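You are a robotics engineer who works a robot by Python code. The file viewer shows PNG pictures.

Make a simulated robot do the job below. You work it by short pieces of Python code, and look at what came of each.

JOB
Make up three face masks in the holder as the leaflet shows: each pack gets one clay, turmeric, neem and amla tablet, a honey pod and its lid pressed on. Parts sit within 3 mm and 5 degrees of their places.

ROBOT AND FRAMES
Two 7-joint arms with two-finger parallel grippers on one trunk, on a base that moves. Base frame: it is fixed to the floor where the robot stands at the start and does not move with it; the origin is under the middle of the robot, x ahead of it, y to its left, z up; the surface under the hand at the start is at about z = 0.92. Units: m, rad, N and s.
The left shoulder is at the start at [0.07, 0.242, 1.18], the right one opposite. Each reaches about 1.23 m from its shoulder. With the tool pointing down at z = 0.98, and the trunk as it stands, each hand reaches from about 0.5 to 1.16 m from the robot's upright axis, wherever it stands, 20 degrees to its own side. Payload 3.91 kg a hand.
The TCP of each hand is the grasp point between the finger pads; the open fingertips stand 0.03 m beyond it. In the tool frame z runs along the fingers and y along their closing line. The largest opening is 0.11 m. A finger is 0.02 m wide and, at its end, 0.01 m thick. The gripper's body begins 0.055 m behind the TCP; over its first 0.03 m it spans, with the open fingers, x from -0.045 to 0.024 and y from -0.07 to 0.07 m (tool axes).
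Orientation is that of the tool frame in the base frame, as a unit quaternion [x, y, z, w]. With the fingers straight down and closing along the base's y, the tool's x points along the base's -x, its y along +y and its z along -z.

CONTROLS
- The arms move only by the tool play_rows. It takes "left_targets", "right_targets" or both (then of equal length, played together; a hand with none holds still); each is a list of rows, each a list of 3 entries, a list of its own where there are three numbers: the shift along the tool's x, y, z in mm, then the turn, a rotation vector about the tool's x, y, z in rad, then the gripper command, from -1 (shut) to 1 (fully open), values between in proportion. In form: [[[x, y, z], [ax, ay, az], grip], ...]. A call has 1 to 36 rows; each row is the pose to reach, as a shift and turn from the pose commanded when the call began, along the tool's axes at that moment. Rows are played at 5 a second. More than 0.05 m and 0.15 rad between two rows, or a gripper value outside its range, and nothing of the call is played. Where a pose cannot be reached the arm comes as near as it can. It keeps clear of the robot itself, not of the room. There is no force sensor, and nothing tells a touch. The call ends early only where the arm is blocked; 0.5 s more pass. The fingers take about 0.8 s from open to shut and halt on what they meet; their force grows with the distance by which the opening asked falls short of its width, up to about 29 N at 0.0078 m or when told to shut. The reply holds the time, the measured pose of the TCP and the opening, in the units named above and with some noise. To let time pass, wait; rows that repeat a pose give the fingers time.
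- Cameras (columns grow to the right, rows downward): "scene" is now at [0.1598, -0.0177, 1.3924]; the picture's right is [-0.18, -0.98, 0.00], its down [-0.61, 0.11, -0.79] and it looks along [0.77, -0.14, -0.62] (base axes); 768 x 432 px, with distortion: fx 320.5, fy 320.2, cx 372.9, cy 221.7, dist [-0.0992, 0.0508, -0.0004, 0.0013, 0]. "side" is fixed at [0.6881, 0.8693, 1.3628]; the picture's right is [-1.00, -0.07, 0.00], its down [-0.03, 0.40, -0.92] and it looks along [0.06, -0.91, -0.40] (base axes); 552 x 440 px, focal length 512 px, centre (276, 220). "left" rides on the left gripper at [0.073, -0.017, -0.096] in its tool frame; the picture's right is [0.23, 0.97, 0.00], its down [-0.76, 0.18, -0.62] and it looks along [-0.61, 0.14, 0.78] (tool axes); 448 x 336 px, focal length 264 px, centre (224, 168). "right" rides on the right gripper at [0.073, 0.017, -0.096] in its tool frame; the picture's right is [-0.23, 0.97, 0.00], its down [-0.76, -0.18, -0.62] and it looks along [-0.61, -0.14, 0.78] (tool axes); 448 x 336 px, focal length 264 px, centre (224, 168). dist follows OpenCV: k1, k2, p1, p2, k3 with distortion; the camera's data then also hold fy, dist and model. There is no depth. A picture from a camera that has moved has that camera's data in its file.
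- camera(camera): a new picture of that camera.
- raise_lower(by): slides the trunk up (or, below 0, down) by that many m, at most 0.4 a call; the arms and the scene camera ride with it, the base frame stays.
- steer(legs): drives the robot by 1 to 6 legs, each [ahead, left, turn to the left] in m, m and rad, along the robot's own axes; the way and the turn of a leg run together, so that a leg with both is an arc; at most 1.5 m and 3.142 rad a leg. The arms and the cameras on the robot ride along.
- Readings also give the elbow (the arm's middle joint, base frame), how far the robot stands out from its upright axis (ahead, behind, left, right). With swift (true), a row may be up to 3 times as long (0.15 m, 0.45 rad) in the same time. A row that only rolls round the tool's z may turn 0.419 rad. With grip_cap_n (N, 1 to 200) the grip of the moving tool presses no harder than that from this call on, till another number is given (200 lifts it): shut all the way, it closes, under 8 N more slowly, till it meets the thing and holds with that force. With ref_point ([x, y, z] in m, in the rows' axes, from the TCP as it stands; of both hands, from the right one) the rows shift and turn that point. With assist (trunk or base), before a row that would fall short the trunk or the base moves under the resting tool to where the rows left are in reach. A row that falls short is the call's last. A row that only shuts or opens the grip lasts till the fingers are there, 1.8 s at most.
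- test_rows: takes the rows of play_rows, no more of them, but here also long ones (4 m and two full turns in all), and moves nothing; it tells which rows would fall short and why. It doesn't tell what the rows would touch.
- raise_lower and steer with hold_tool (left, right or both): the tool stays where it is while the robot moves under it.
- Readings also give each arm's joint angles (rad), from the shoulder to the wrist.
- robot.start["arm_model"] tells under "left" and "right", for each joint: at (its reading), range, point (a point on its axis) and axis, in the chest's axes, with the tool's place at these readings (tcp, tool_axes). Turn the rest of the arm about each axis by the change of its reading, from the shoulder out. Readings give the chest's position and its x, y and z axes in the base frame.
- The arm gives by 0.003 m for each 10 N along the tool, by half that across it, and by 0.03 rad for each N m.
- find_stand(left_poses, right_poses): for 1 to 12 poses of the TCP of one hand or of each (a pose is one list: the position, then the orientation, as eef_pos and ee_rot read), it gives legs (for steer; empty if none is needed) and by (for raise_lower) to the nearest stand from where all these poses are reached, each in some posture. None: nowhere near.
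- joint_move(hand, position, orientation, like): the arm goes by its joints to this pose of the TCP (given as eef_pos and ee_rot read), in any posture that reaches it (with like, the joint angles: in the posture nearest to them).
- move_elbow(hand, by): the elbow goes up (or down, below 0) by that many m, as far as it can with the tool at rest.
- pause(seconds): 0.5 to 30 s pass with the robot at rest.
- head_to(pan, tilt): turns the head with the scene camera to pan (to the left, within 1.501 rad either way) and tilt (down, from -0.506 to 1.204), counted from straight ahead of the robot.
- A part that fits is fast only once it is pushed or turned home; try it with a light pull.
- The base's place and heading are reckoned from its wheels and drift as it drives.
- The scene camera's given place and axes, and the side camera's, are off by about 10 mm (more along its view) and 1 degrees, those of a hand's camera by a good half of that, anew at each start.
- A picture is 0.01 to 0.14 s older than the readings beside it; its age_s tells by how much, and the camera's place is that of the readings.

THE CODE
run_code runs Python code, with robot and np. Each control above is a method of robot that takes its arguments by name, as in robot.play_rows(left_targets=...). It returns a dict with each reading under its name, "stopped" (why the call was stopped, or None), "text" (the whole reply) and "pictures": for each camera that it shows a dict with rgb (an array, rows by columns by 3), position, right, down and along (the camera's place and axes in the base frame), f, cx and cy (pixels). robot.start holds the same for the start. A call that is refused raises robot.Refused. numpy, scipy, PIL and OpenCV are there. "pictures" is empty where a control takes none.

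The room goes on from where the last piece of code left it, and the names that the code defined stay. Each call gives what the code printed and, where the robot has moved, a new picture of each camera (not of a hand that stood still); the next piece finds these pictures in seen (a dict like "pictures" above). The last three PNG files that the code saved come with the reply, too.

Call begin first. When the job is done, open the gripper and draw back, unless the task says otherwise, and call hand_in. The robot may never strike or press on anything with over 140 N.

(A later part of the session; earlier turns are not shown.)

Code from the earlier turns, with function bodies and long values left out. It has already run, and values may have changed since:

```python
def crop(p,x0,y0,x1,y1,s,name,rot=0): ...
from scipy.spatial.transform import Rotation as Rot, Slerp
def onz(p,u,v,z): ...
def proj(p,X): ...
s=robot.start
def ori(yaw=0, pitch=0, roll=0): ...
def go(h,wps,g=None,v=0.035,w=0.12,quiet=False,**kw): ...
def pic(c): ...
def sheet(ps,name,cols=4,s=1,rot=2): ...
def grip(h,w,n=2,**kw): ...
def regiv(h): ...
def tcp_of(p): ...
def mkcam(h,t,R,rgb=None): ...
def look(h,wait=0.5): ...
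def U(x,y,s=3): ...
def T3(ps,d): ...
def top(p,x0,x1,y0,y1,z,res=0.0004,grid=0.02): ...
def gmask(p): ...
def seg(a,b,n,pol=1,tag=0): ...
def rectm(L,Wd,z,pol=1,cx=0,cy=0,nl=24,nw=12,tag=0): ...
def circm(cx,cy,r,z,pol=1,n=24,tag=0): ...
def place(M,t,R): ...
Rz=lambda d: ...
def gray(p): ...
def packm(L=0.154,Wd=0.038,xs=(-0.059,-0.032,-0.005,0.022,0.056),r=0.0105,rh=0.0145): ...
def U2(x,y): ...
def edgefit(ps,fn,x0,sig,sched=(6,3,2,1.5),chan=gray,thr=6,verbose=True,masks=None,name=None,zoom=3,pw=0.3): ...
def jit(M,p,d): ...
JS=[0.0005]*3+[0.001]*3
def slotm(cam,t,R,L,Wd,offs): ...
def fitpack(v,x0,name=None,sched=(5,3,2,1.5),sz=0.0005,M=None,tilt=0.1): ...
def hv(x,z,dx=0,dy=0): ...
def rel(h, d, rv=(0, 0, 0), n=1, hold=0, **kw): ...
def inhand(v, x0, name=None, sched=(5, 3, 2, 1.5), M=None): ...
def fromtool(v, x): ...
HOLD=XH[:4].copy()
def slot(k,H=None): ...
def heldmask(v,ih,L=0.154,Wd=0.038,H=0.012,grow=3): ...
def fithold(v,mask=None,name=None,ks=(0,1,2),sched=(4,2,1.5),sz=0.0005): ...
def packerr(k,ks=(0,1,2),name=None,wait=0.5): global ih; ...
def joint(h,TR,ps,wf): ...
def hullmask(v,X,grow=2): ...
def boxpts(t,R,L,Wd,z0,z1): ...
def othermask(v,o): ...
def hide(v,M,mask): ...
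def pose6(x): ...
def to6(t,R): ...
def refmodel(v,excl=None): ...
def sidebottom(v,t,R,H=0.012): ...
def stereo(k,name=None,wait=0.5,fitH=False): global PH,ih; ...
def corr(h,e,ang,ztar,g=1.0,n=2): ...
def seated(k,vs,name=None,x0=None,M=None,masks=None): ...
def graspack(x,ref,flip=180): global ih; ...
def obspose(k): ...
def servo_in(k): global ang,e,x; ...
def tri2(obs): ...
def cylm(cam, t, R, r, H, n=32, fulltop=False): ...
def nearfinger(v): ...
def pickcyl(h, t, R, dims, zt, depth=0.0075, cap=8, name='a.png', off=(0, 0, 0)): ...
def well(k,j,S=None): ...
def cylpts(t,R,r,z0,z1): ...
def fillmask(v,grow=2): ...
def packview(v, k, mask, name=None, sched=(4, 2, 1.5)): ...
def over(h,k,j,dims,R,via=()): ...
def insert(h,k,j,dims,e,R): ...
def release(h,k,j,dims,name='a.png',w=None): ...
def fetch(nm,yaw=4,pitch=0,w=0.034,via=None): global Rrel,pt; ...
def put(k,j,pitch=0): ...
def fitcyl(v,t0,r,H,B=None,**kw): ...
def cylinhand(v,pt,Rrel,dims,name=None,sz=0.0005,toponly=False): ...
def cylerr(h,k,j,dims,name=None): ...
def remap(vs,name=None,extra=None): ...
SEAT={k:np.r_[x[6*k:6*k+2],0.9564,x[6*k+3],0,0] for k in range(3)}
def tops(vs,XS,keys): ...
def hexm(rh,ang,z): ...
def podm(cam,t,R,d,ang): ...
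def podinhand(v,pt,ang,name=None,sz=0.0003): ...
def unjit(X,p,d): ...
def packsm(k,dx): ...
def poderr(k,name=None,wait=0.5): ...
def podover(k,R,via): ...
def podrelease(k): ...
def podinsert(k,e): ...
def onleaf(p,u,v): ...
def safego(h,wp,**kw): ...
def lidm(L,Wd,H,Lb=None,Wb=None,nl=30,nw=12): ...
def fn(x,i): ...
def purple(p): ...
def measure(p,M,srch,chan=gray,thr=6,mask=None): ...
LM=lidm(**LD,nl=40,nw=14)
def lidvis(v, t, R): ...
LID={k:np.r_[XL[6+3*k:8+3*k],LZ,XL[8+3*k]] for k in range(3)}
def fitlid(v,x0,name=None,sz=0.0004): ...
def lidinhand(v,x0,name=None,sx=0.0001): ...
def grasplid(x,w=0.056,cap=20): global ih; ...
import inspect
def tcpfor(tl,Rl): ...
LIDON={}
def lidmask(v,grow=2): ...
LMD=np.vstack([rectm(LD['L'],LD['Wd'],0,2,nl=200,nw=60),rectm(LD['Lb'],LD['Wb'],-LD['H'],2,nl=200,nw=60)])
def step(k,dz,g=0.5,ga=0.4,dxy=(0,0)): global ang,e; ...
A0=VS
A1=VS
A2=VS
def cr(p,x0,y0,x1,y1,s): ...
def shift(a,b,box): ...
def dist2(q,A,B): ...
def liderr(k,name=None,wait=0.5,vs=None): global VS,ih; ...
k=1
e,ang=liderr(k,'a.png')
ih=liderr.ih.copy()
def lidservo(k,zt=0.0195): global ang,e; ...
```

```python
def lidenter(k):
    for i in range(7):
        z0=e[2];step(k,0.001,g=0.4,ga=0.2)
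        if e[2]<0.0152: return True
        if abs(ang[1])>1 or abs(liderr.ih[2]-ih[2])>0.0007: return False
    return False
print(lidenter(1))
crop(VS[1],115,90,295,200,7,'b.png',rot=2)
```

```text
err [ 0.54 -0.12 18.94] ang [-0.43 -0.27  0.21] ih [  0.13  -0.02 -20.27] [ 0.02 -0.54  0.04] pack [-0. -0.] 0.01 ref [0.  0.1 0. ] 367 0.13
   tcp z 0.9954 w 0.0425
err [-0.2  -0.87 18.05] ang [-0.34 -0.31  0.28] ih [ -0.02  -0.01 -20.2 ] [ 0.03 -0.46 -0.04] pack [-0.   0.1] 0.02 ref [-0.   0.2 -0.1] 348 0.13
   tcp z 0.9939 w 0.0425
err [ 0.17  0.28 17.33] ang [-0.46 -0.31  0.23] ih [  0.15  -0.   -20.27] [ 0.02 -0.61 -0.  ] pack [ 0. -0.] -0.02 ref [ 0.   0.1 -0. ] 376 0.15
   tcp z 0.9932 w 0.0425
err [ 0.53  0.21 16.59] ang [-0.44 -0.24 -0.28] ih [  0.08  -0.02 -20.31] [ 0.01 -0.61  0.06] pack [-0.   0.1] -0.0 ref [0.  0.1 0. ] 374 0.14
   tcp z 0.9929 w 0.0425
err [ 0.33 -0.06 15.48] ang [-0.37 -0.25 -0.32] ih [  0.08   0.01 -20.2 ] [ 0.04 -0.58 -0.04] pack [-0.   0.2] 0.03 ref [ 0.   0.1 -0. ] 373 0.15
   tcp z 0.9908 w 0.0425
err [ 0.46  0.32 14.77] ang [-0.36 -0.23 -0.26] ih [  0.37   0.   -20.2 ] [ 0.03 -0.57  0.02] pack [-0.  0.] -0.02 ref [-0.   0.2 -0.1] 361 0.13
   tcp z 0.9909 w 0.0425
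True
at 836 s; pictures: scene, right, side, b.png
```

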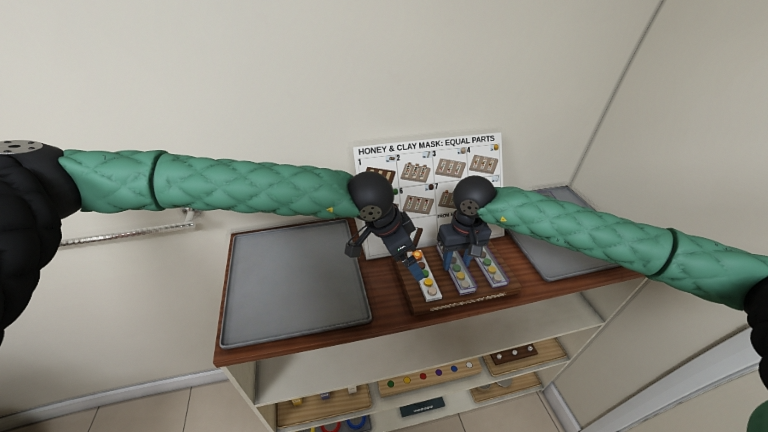

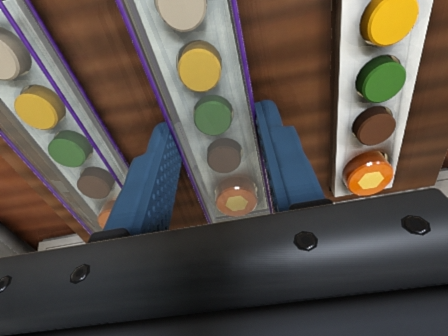

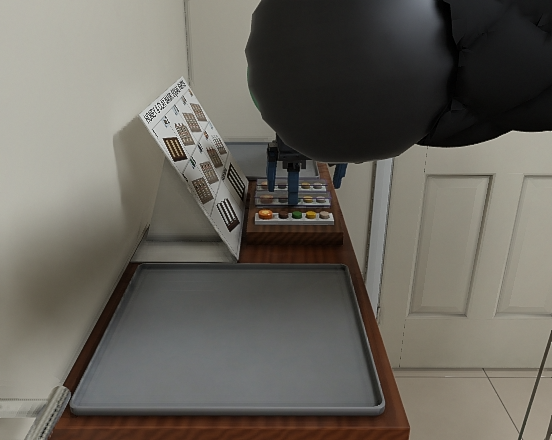

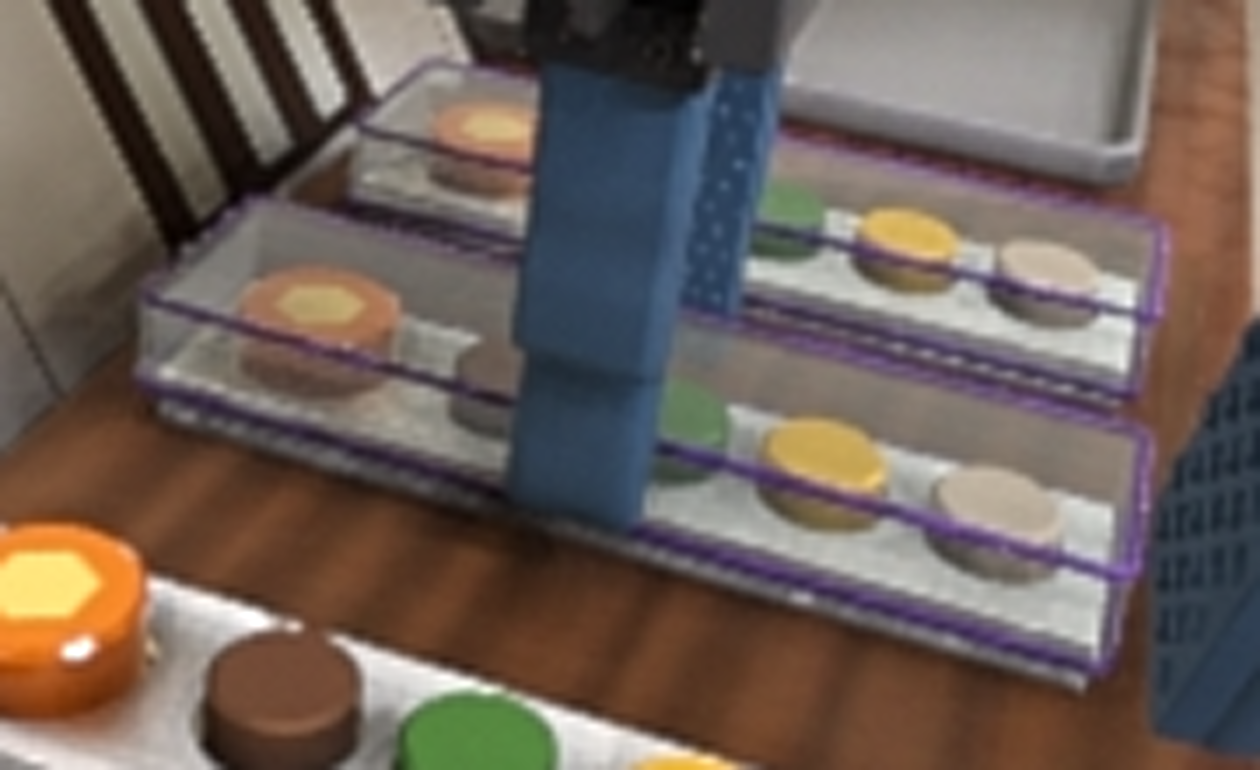

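```python
def lidpress(k):
    global A0,A1,A2
    for i in range(5): step(k,0.001,g=0.0,ga=0.0)
    step(k,0.003,g=0.0,ga=0.0);A0=VS
    step(k,-0.005,g=0.0,ga=0.0);A1=VS
    for i in range(4):
        step(k,-0.0012,g=0.0,ga=0.0);A2=VS
        if e[2]>0.0138: break
    for nm,box in (('own yellow',(180,45,225,100)),('own pod',(218,180,256,218)),('neighbour',(20,60,110,170))):
        print(nm,shift(A0[0],A1[0],box),shift(A0[0],A2[0],box))
    sheet([cr(a[1],110,95,295,175,7) for a in (A0,A2)],'b.png',cols=1)
lidpress(1)
```

```text
err [ 0.44  0.67 14.33] ang [-0.56 -0.16 -0.07] ih [  0.03  -0.01 -20.2 ] [ 0.02 -0.57 -0.02] pack [-0.   0.5] 0.04 ref [0. 0. 0.] 382 0.11
   tcp z 0.9908 w 0.0425
err [ 0.72  0.11 13.11] ang [-0.31 -0.2  -0.24] ih [ -0.24   0.01 -20.08] [ 0.02 -0.51  0.01] pack [-0.   0.2] -0.01 ref [ 0.   0.2 -0.1] 387 0.12
   tcp z 0.9883 w 0.0425
err [ 1.03  0.17 12.05] ang [-0.34 -0.2  -0.3 ] ih [ -0.34  -0.01 -20.18] [ 0.01 -0.53  0.04] pack [-0.   0.2] -0.01 ref [ 0.   0.1 -0. ] 398 0.11
   tcp z 0.988 w 0.0425
err [ 0.97  0.17 12.81] ang [-0.56 -0.02 -0.29] ih [ -0.15  -0.   -20.19] [ 0.03 -0.6  -0.08] pack [-0.   0.2] -0.03 ref [0.  0.  0.1] 396 0.11
   tcp z 0.9891 w 0.0425
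err [ 1.27 -0.18 12.7 ] ang [-0.47 -0.02 -0.4 ] ih [ -0.06  -0.01 -20.25] [ 0.03 -0.58 -0.07] pack [-0.   0.1] 0.05 ref [0. 0. 0.] 390 0.12
   tcp z 0.989 w 0.0425
err [ 1.09 -0.19 12.58] ang [-0.55 -0.08 -0.37] ih [  0.08  -0.01 -20.2 ] [ 0.02 -0.59  0.15] pack [-0.   0.2] 0.04 ref [ 0.  0. -0.] 399 0.12
   tcp z 0.9886 w 0.0425
err [ 1.11 -0.34 12.71] ang [-0.43 -0.03 -0.37] ih [  0.17   0.02 -20.08] [ 0.04 -0.57  0.08] pack [ 0.  -0.4] 0.07 ref [ 0.   0.2 -0.1] 398 0.12
   tcp z 0.9886 w 0.0425
err [ 0.61  0.19 12.89] ang [-0.4  -0.08 -0.29] ih [  0.09   0.01 -20.06] [ 0.03 -0.55  0.14] pack [-0.   0.2] -0.01 ref [ 0.   0.1 -0.1] 393 0.11
   tcp z 0.9884 w 0.0425
err [ 0.62  0.2  12.89] ang [-0.4  -0.09 -0.29] ih [  0.05   0.02 -20.06] [ 0.03 -0.54  0.13] pack [-0.   0.2] -0.01 ref [ 0.   0.1 -0.1] 392 0.11
   tcp z 0.9884 w 0.0425
err [ 0.49  0.05 14.41] ang [-0.29 -0.1  -0.38] ih [  0.17   0.02 -20.04] [ 0.04 -0.48  0.13] pack [ 0.  -0.4] 0.05 ref [-0.   0.2 -0.1] 359 0.12
   tcp z 0.99 w 0.0425
own yellow [ 0.05 -0.02] [ 0.02 -0.04]
own pod [-0.08 -0.09] [-0.11 -0.05]
neighbour [ 1.4 -0.8] [ 2.98 -0.66]
at 847 s; pictures: scene, side, b.png
```

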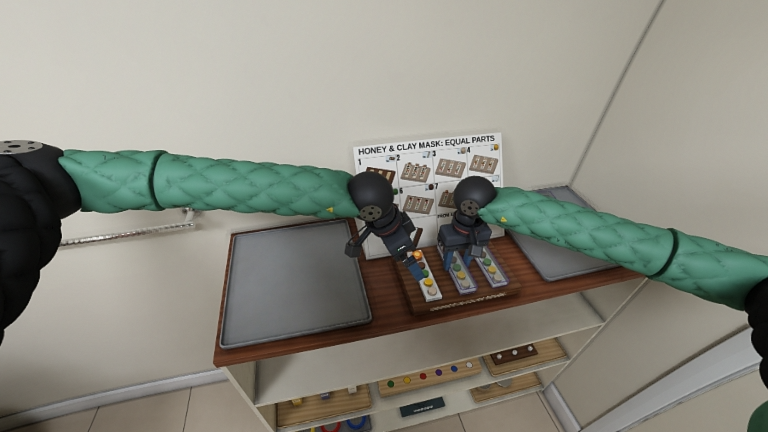

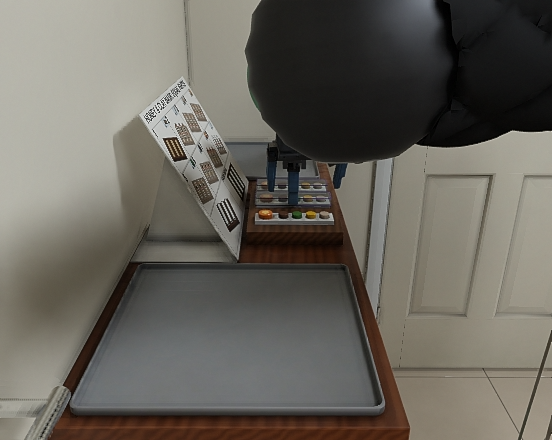

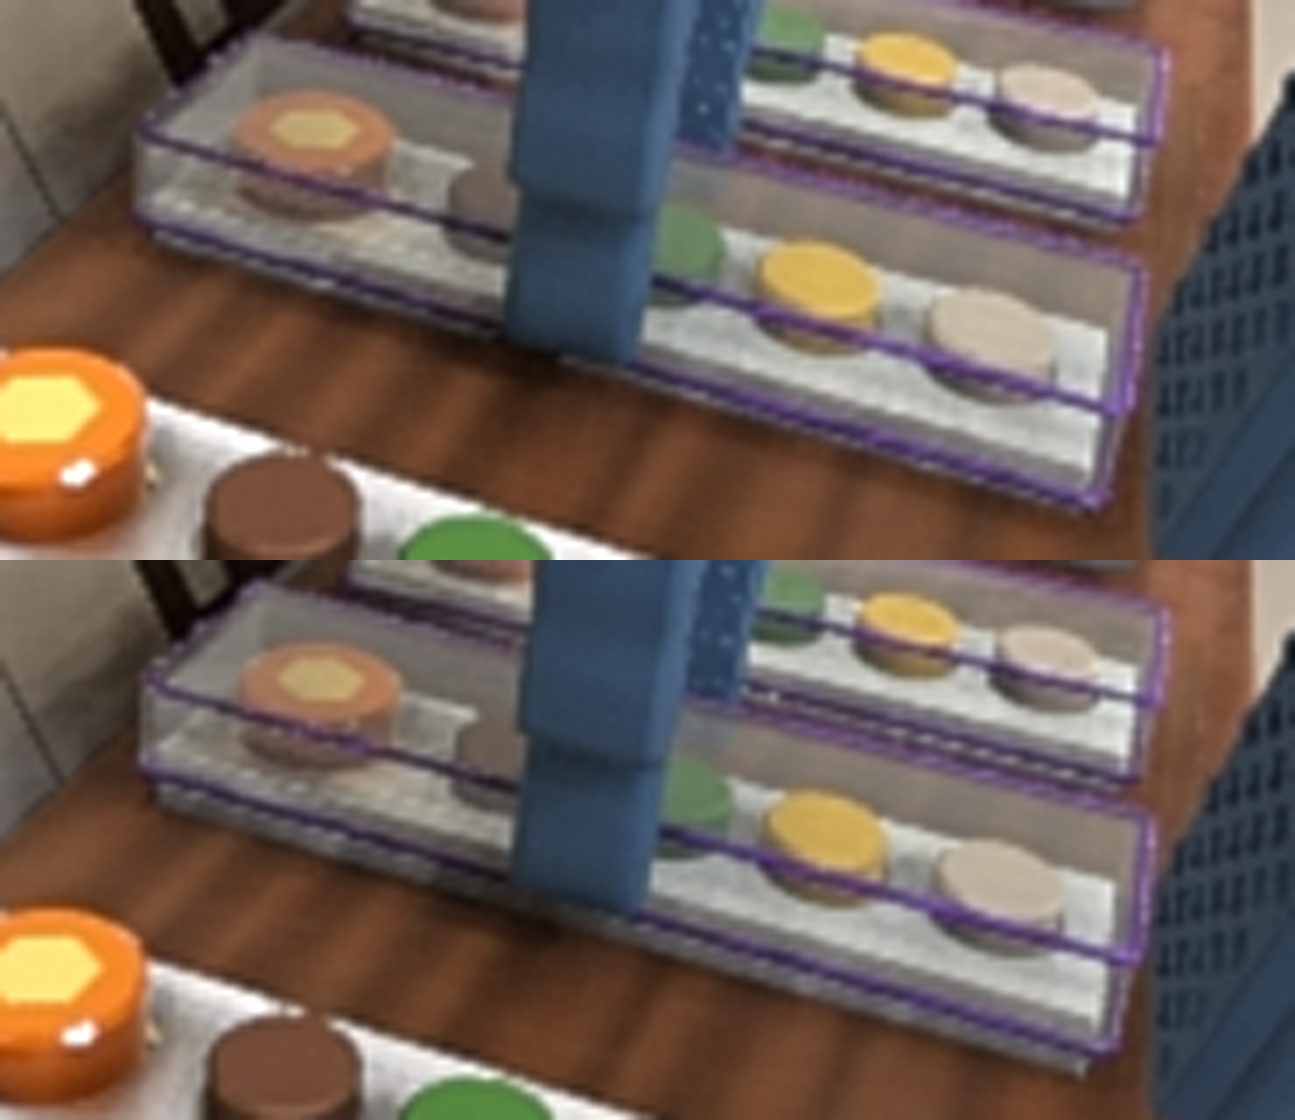

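```python
def lidfinish(k):
    step(k,0.002,g=0.0,ga=0.0)
    if e[2]>0.0131: step(k,0.001,g=0.0,ga=0.0)
    LIDON[k]=liderr.pose.copy();print(LIDON[k])
    print(grip('right',0.056,n=3))
    rel('right',[0,0,0.07],n=7)
lidfinish(1)
o=look('left');crop(o,110,90,295,200,7,'b.png',rot=2)
safego('left',obspose(0),v=0.03)
safego('right',(np.array([0.72,-0.40,1.06]),ori(-30)),v=0.03)
safego('right',(np.array([0.80,-0.51,1.05]),ori(-90)),v=0.03)
safego('right',(np.array([0.93,-0.522,1.02]),ori(-92)),g=1.0,v=0.025)
v=look('right');x=fitlid(v,LID[2],'a.png');print(x,edgefit.q)
```

```text
err [-0.43 -0.09 12.9 ] ang [-0.45 -0.05 -0.38] ih [  0.24  -0.01 -20.17] [ 0.02 -0.53  0.18] pack [-0.  0.] 0.05 ref [0. 0. 0.] 377 0.12
   tcp z 0.9892 w 0.0425
[ 0.7096 -0.1526  0.9693  3.541  -0.4482 -0.0466]
0.0567
left [0.6749 0.0774 1.0636] yaw,roll,pitch [-78.21  -0.04  25.03] w 0.1103 elbow [0.6115, 0.6512, 1.3346] q [1.531, 0.541, -1.778, 2.101, -1.836, 0.963, -2.889]
right [ 0.72   -0.3988  1.0592] yaw,roll,pitch [-29.43   0.11  -0.03] w 0.0567 elbow [0.2568, -0.6068, 1.2872] q [0.878, 1.363, -0.986, 1.908, -1.733, 1.517, -2.115]
right [ 0.8011 -0.5108  1.0509] yaw,roll,pitch [-90.32  -0.08  -0.4 ] w 0.0567 elbow [0.298, -0.592, 1.2662] q [0.916, 1.272, -0.953, 1.567, -1.751, 1.546, -1.325]
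right [ 0.9285 -0.5211  1.0192] yaw,roll,pitch [-91.94   0.33   0.16] w 0.1094 elbow [0.4168, -0.5249, 1.2236] q [1.042, 1.012, -0.981, 1.182, -1.878, 1.569, -1.447]
[  0.9796  -0.5239   0.9416 -92.8056] (66, 0.10069251681873903, 66)
at 859 s; pictures: scene, right, left, side, b.png, a.png
```

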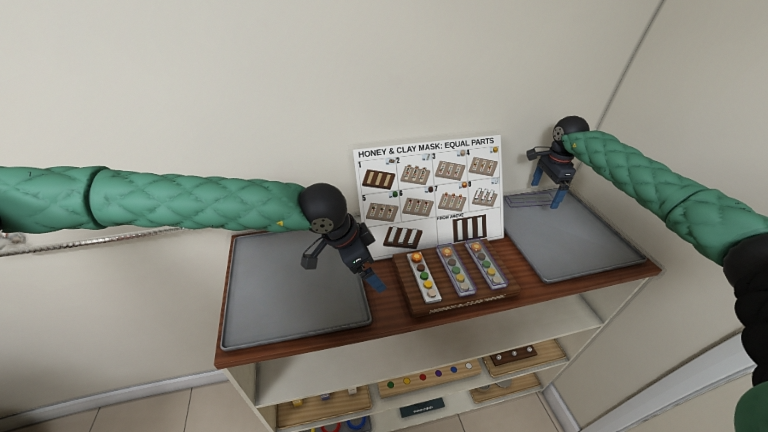

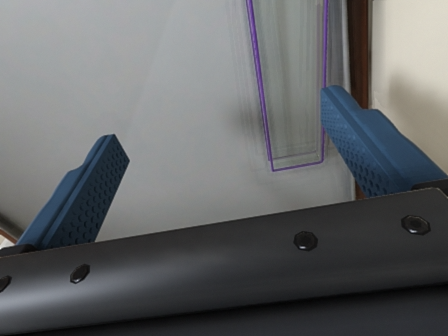

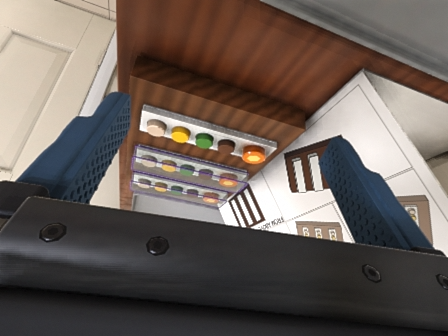

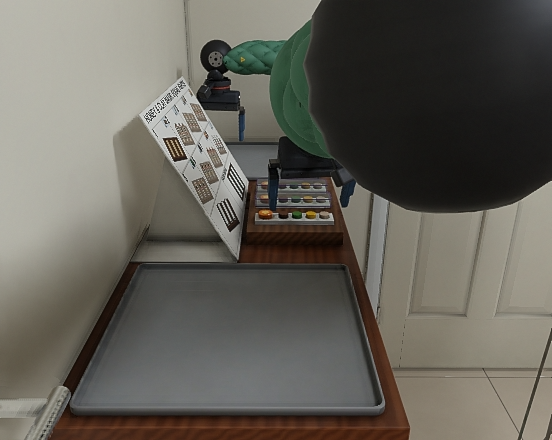

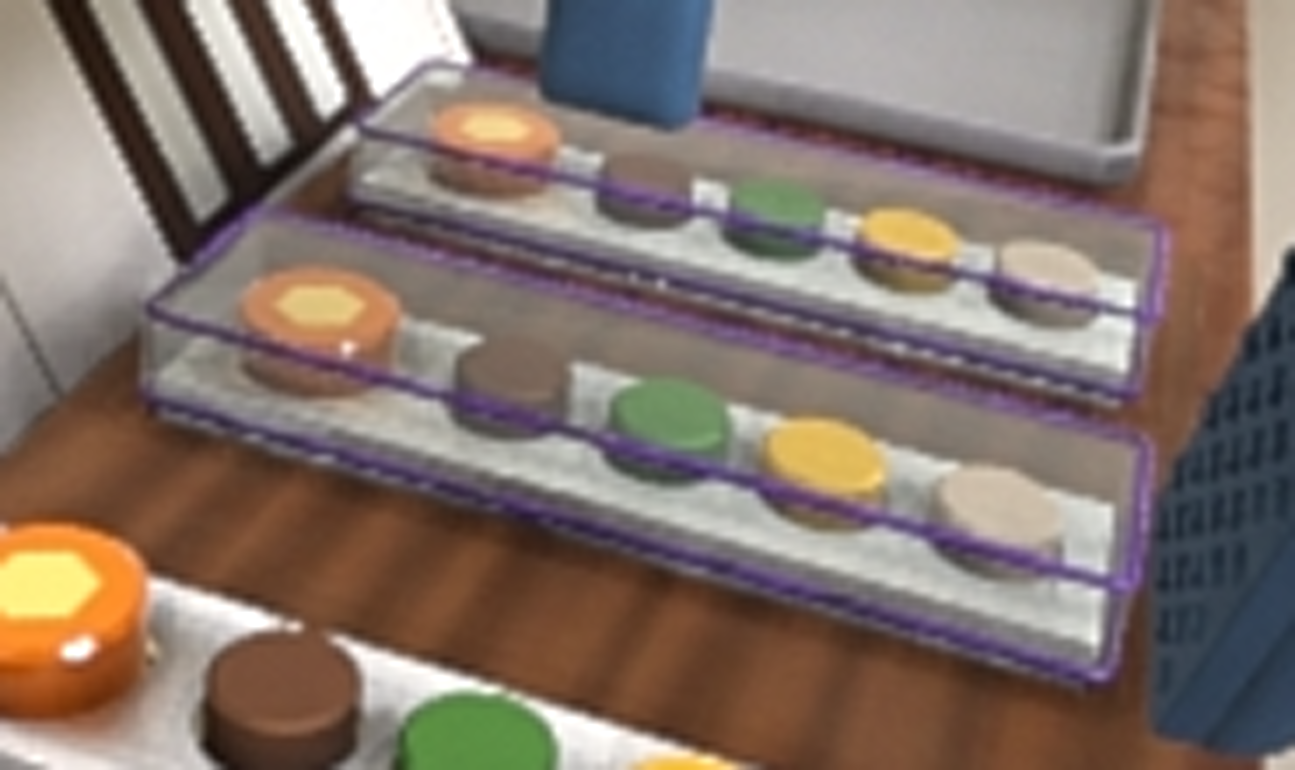

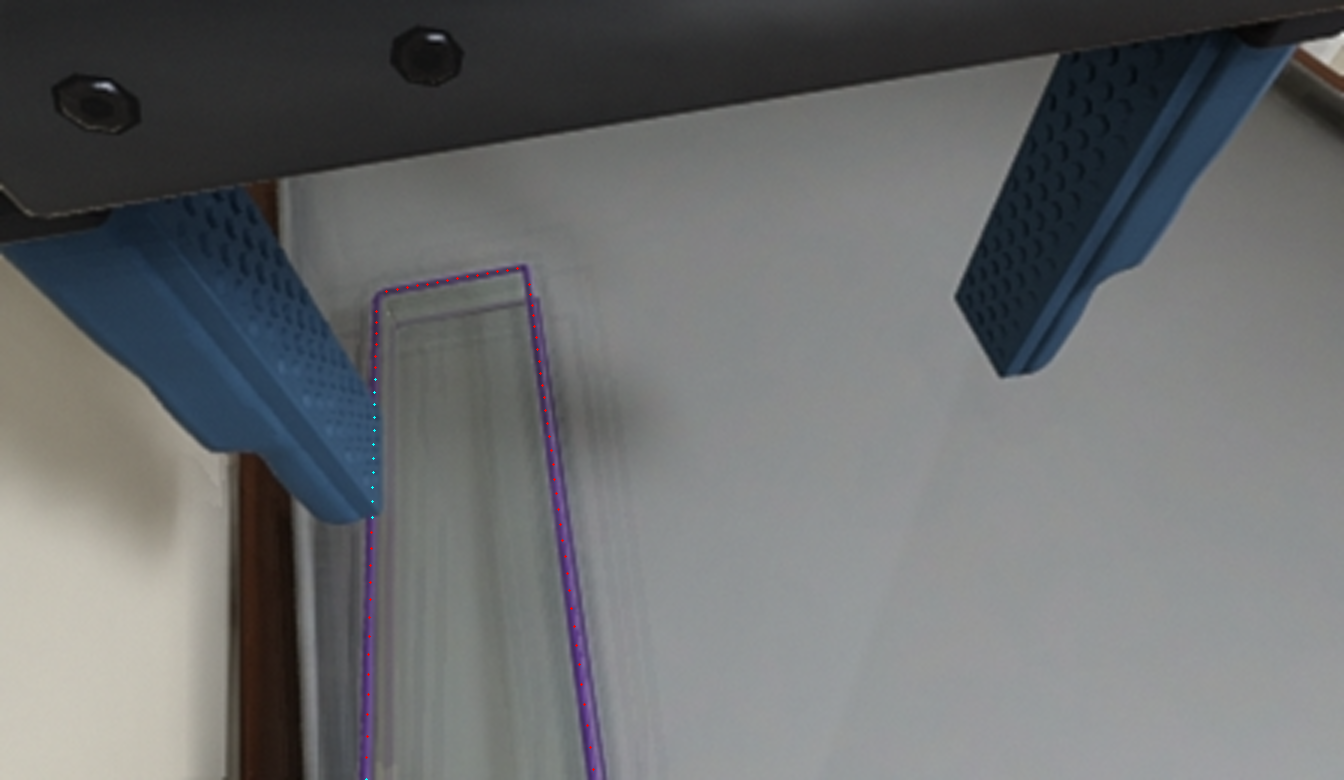

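```python
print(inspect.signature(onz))
for r in (10,50,80):
    row=v['rgb'][r,330:380].astype(int);print(r,row[::2,0].tolist())
for uv in ((372,10),(371,50),(369,80)): print('wall foot',onz(v,uv,0.921))
for uv in ((345,10),(347,50),(349,80)): print('rim',onz(v,uv,0.932))
safego('right',(hv(x,0.995,0,-0.0285),ori(x[3])),v=0.012)
v=look('right');x=fitlid(v,x,'a.png');print(x,edgefit.q,Rz(x[3]).inv().apply(v['t']-x[:3]))
s=pic('side') if False else robot.camera(camera='side')['pictures']['side'];crop(s,170,20,290,160,6,'b.png')
```

```text
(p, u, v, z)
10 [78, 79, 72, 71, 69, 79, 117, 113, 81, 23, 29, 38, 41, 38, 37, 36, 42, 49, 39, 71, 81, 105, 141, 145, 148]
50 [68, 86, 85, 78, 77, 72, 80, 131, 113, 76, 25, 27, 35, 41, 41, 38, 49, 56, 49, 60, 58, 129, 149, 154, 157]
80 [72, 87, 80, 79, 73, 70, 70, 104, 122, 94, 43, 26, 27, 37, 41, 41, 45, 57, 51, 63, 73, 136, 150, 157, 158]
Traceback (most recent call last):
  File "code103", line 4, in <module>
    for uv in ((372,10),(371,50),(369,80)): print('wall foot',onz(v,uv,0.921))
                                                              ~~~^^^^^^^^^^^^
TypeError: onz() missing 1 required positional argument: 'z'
at 859 s; pictures: none, as the robot has not moved
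```

```python
for uv in ((373,10),(372,50),(372,80)): print('wall foot',onz(v,*uv,0.921))
for uv in ((343,10),(345,50),(346,80)): print('rim',onz(v,*uv,0.932))
for uv in ((338,10),(340,50),(340,80)): print('floor edge',onz(v,*uv,0.925))
```

```text
wall foot [ 1.0379 -0.5037  0.921 ]
wall foot [ 1.0393 -0.5292  0.921 ]
wall foot [ 1.0411 -0.5517  0.921 ]
rim [ 1.0152 -0.496   0.932 ]
rim [ 1.0168 -0.5201  0.932 ]
rim [ 1.0179 -0.5411  0.932 ]
floor edge [ 1.0147 -0.4969  0.925 ]
floor edge [ 1.0161 -0.5218  0.925 ]
floor edge [ 1.0163 -0.5433  0.925 ]
at 859 s; pictures: none, as the robot has not moved
```

```python
safego('right',(hv(x,0.985,0,-0.0302),ori(x[3])),v=0.01)
v=look('right');x=fitlid(v,x,'a.png');print(x,edgefit.q,Rz(x[3]).inv().apply(v['t']-x[:3]))
s=robot.camera(camera='side')['pictures']['side'];crop(s,160,20,290,160,6,'b.png')
```

```text
right [ 0.9506 -0.5232  0.9881] yaw,roll,pitch [-92.59   0.08   0.08] w 0.1094 elbow [0.4388, -0.5068, 1.2127] q [1.047, 0.953, -0.997, 1.077, -1.897, 1.536, -1.484]
[  0.9782  -0.5236   0.9411 -92.81  ] (81, 0.17551219736027, 81) [ 0.0011 -0.0293  0.0448]
at 861 s; pictures: scene, right, side, a.png, b.png
```

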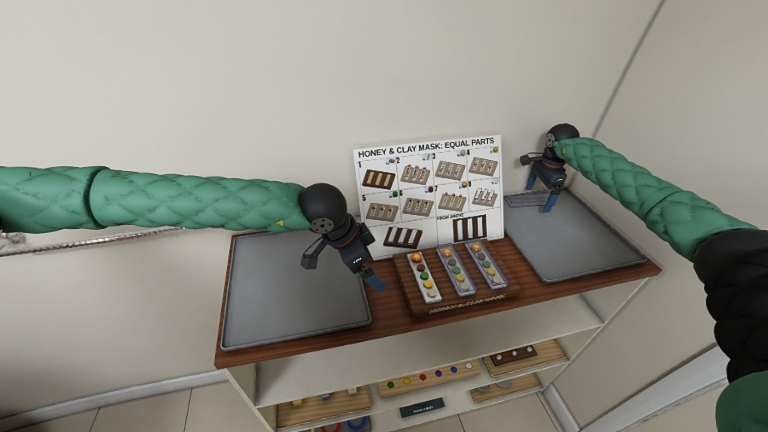

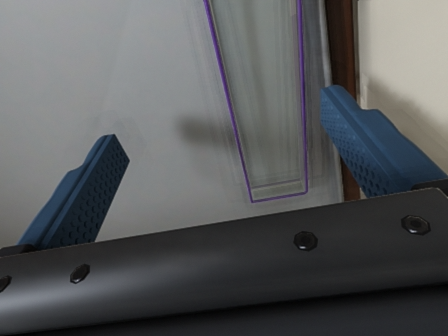

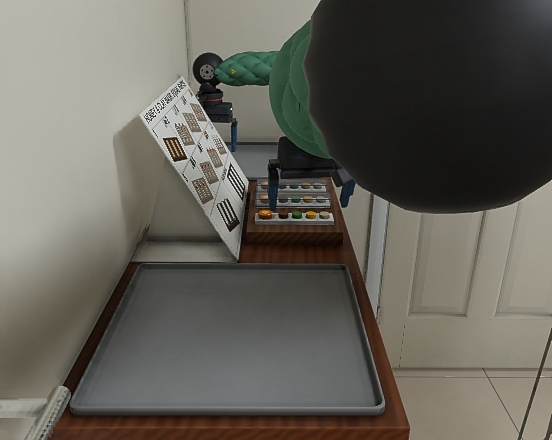

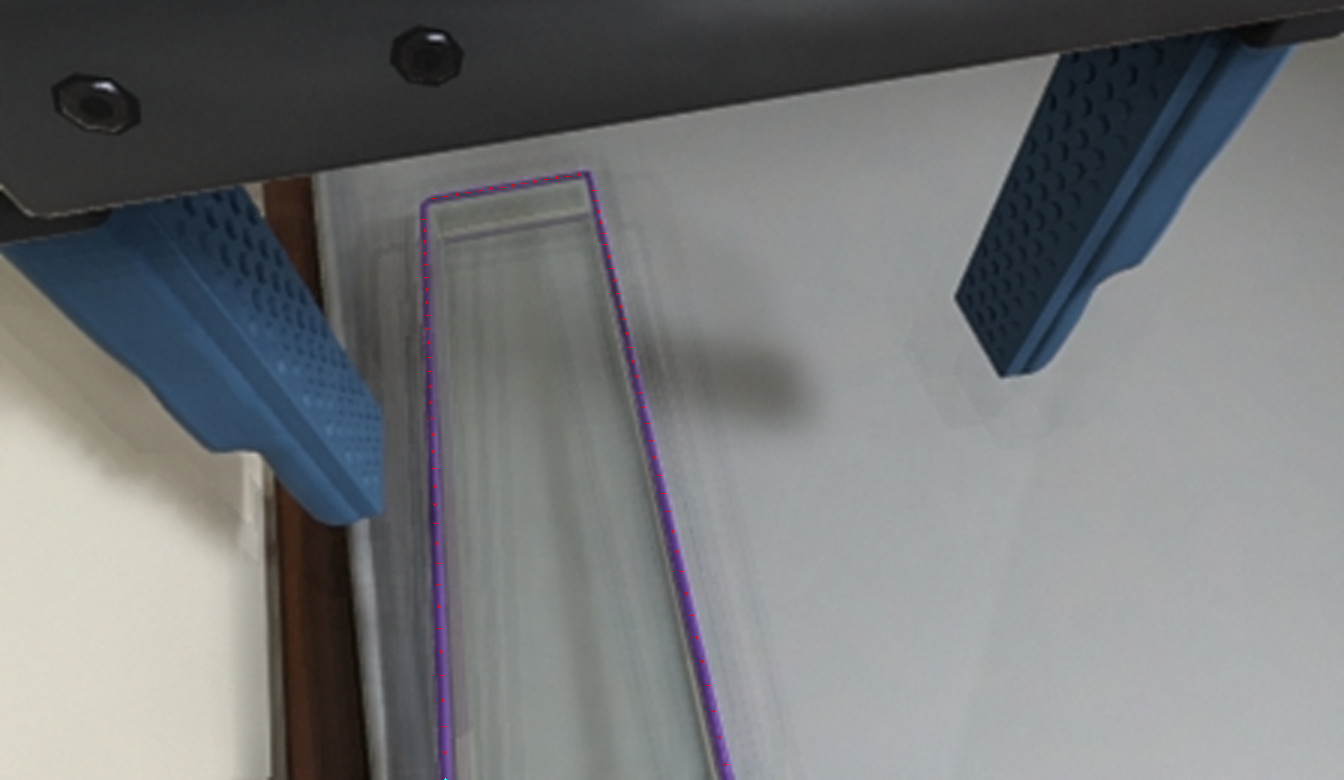

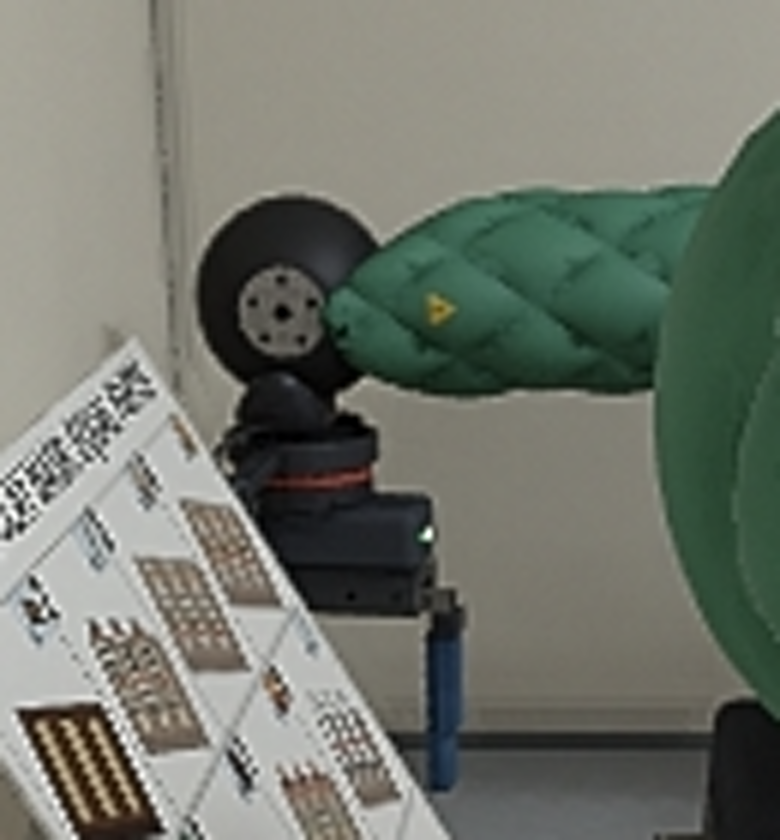

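```python
go('right',[(hv(x,0.9655,0,-0.0305),ori(x[3]))],v=0.006)
v=look('right');x=fitlid(v,x);print(x,edgefit.q,Rz(x[3]).inv().apply(v['t']-x[:3]))
rel('right',Rz(x[3]).apply([0,-0.008,0]),n=3)
rel('right',Rz(x[3]).apply([0,-0.04,0]),n=8)
rel('right',Rz(x[3]).apply([0,0.005,0]),n=1)
rel('right',[0,0,0.045],n=4)
v=look('right');x0=x.copy();x0[:2]+=Rz(x[3]).apply([0,-0.045,0])[:2];x=fitlid(v,x0,'a.png');print(x,edgefit.q)
```

```text
right [ 0.95   -0.5224  0.9642] yaw,roll,pitch [-92.92  -0.41  -0.07] w 0.1094 elbow [0.4403, -0.5023, 1.2023] q [1.033, 0.937, -1.004, 1.051, -1.901, 1.518, -1.484]
[  0.9787  -0.5236   0.9409 -92.7273] (64, 0.24762313657791002, 64) [ 0.0004 -0.0288  0.024 ]
[  0.9328  -0.5208   0.9411 -92.966 ] (81, 0.20023474367464789, 81)
at 868 s; pictures: scene, right, side, a.png
```

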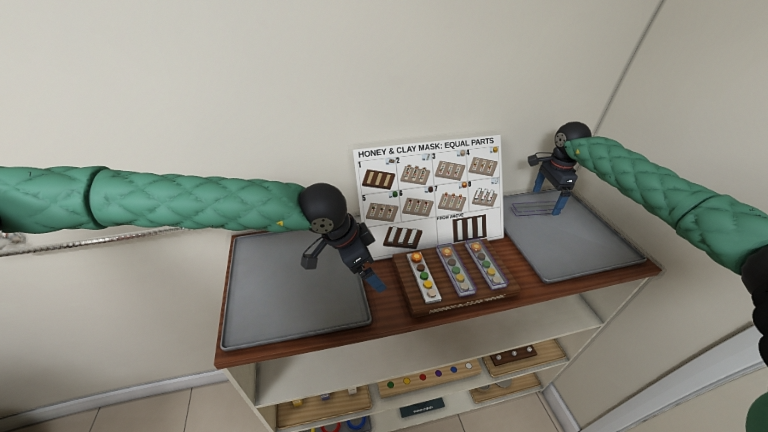

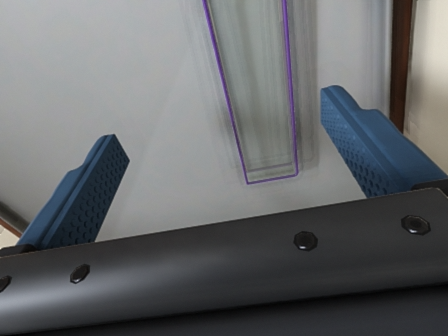

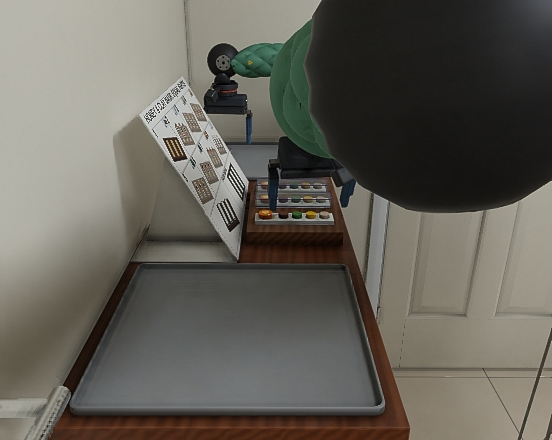

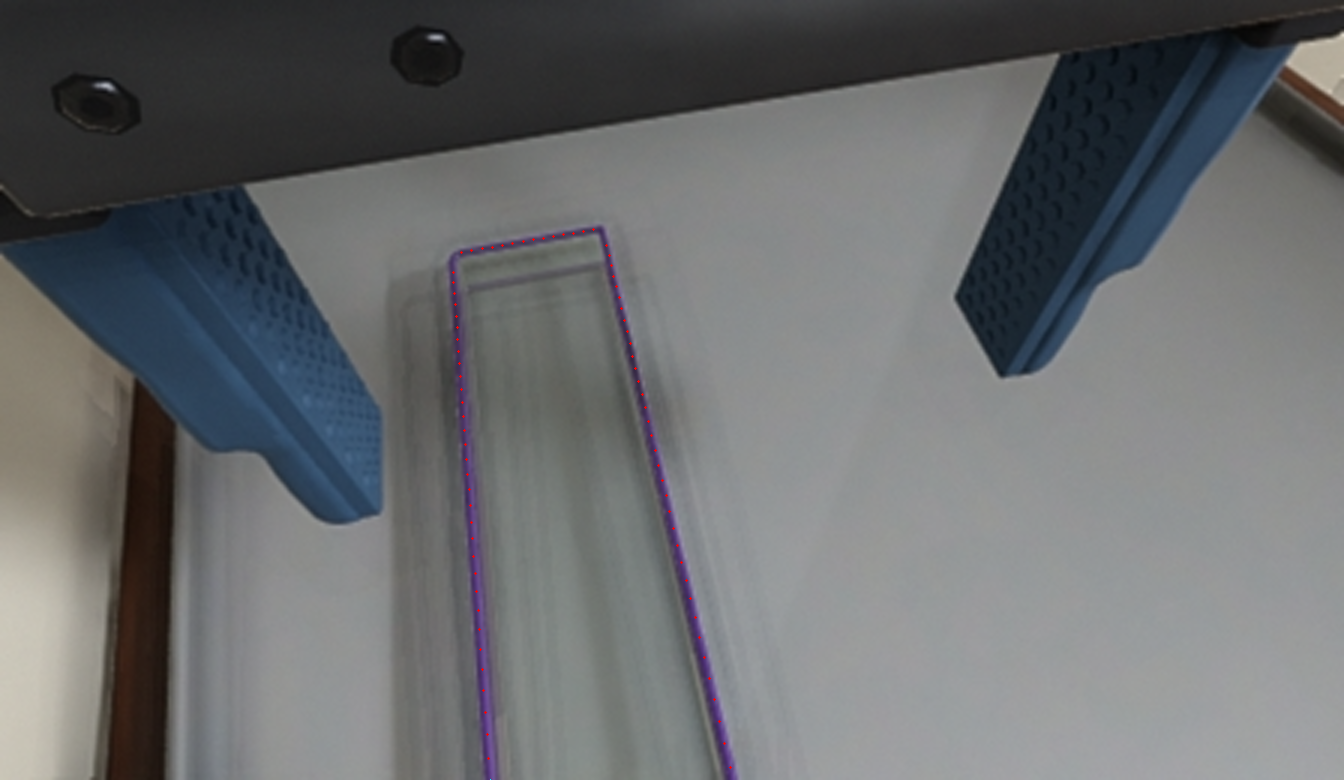

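```python
grasplid(x)
```

```text
right [ 0.9323 -0.5204  1.0219] yaw,roll,pitch [-92.92   0.09   0.24] w 0.0886 elbow [0.4213, -0.5244, 1.2253] q [1.056, 1.005, -0.988, 1.171, -1.88, 1.578, -1.433]
[  0.9325  -0.5218   0.9416 -93.0411] (84, 0.04076845692153859, 84)
[  0.9338  -0.5222   0.9416 -93.0236] (85, 0.05018430011522445, 85) [ 0.0008 -0.0011  0.0438]
[  0.9321  -0.5221   0.9412 -93.0449] (58, 0.15216211749047698, 57) rel [-0.0011  0.0014  0.0198]
[  0.9327  -0.5222   0.9415 -92.7657] (63, 0.062149057382119524, 62) rel [-0.0003 -0.0001  0.0208]
w 0.0428
right [ 0.9324 -0.5231  1.0204] yaw,roll,pitch [-93.25   0.24  -0.58] w 0.0428 elbow [0.4183, -0.523, 1.2265] q [1.054, 1.007, -0.99, 1.161, -1.864, 1.569, -1.438]
[ 0.0001 -0.0004 -0.0206 -0.1167  0.0456 -0.1402] (37, 0.045371779367637116, 37)
at 878 s; pictures: scene, right, side, b.png, a.png
```

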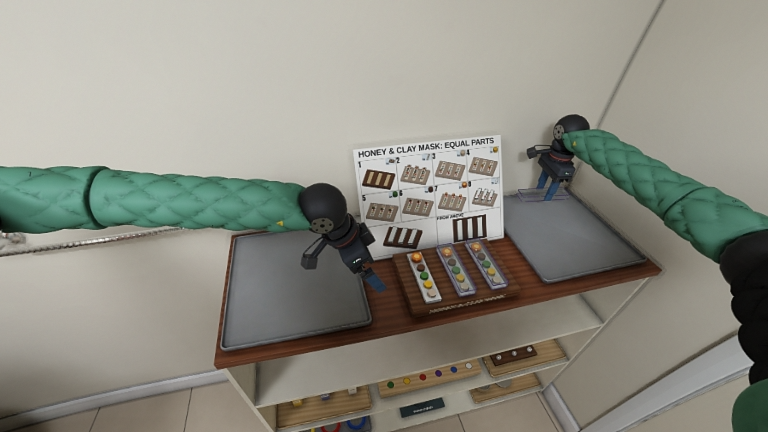

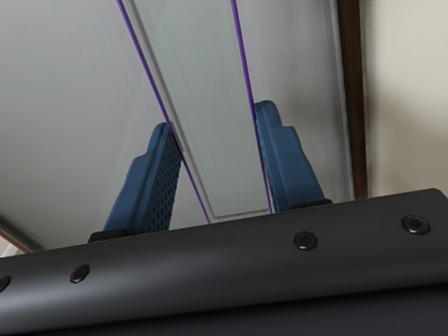

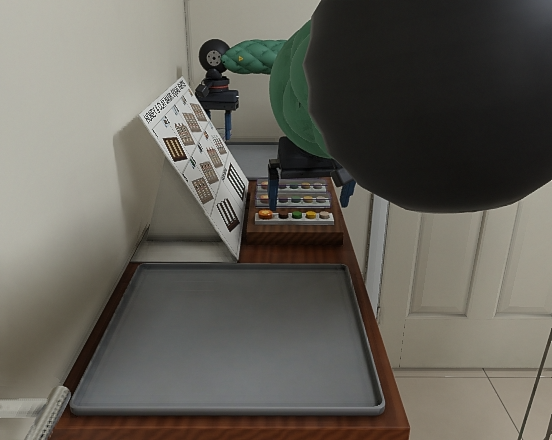

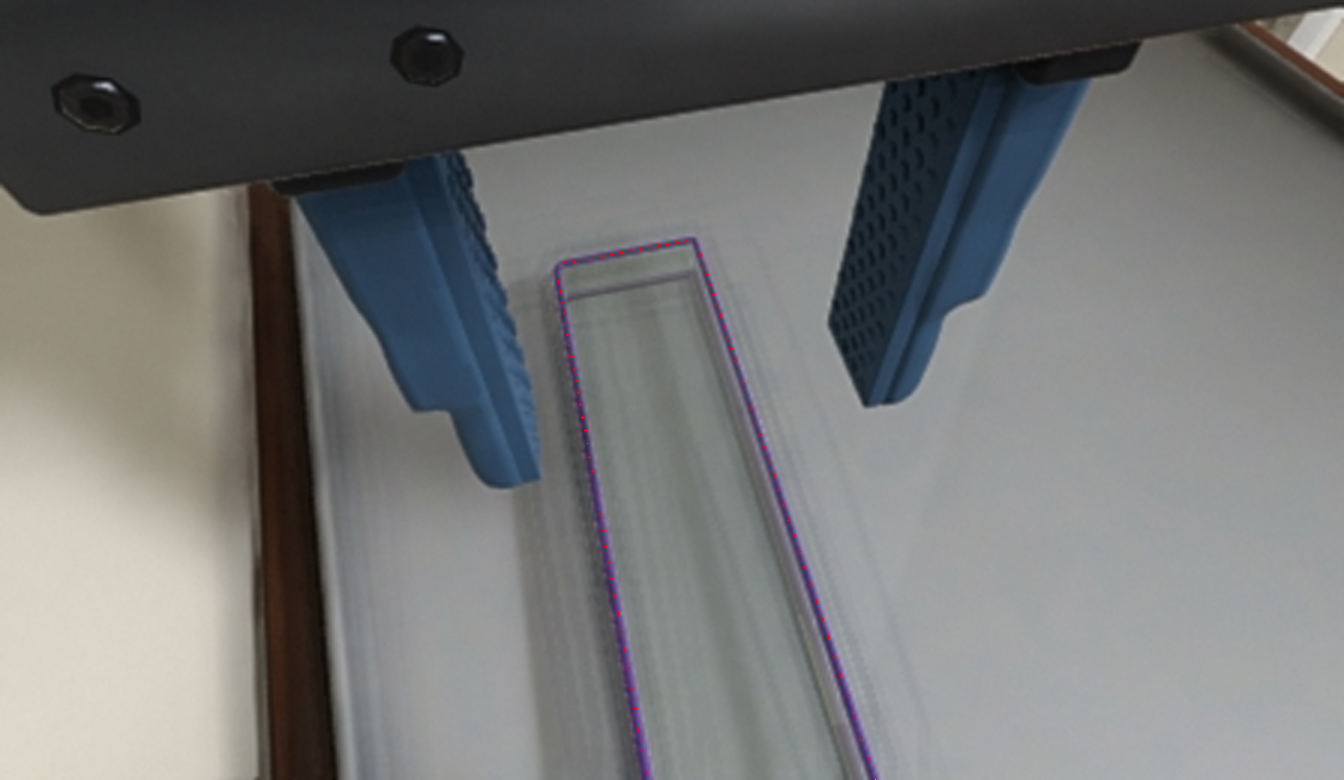

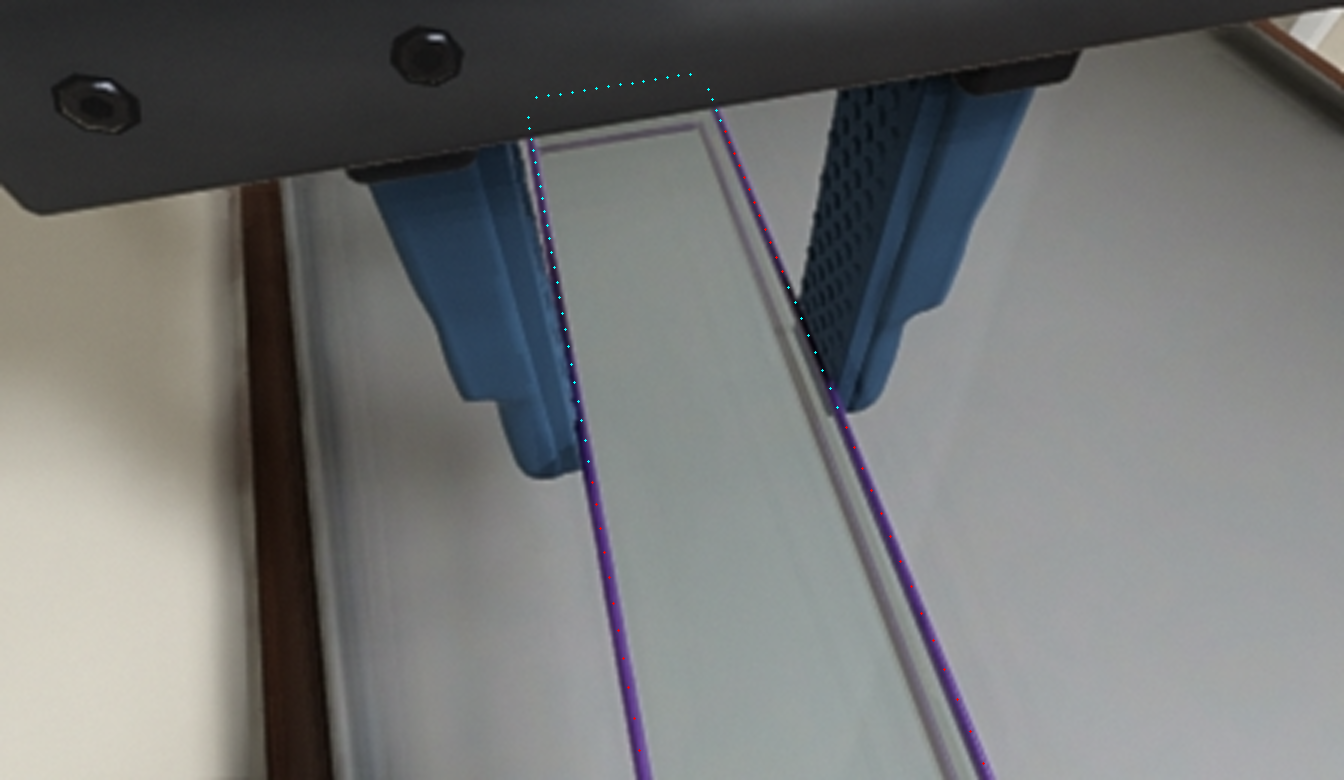

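```python
safego('right',(np.array([0.78,-0.50,1.05]),ori(-88)),v=0.025)
safego('right',(np.array([0.72,-0.42,1.06]),ori(4)),v=0.025,w=0.1)
k=0
safego('right',tcpfor(SEAT[k][:3]+[0,0,0.075],Rz(SEAT[k][3])),v=0.025)
safego('right',tcpfor(SEAT[k][:3]+[0,0,0.042],Rz(SEAT[k][3])),v=0.012)
e,ang=liderr(k);ih=liderr.ih.copy()
e,ang=liderr(k,'a.png');ih=liderr.ih.copy()
```

```text
right [ 0.7799 -0.4999  1.05  ] yaw,roll,pitch [-87.89  -0.09   0.4 ] w 0.0428 elbow [0.2777, -0.5987, 1.2746] q [0.899, 1.311, -0.963, 1.637, -1.747, 1.531, -1.323]
right [ 0.7197 -0.4194  1.0627] yaw,roll,pitch [ 3.78  0.13 -0.34] w 0.0428 elbow [0.2486, -0.6084, 1.2947] q [0.873, 1.379, -0.981, 1.88, -1.721, 1.515, -2.737]
right [ 0.7017 -0.0665  1.0516] yaw,roll,pitch [4.13 0.11 0.12] w 0.0428 elbow [0.4384, -0.4893, 1.1758] q [0.974, 0.913, -1.094, 2.133, -1.888, 1.738, -2.103]
right [ 0.7052 -0.0681  1.0192] yaw,roll,pitch [4.13 0.11 0.12] w 0.0428 elbow [0.437, -0.4904, 1.1655] q [0.942, 0.909, -1.117, 2.107, -1.932, 1.696, -2.124]
err [-0.01 -0.02 43.31] ang [ 0.02 -0.31  0.04] ih [ -0.84  -0.06 -20.19] [-0.16 -0.06 -0.18] pack [ 0.  -0.4] 0.02 ref [-0.1  0.  -0.1] 367 0.15
err [-0.14  0.09 43.56] ang [-0.07 -0.38  0.07] ih [ -1.13   0.01 -19.99] [-0.12 -0.15 -0.24] pack [-0.  -0.4] 0.03 ref [-0.   0.1 -0.1] 379 0.13
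at 890 s; pictures: scene, right, side, a.png
```

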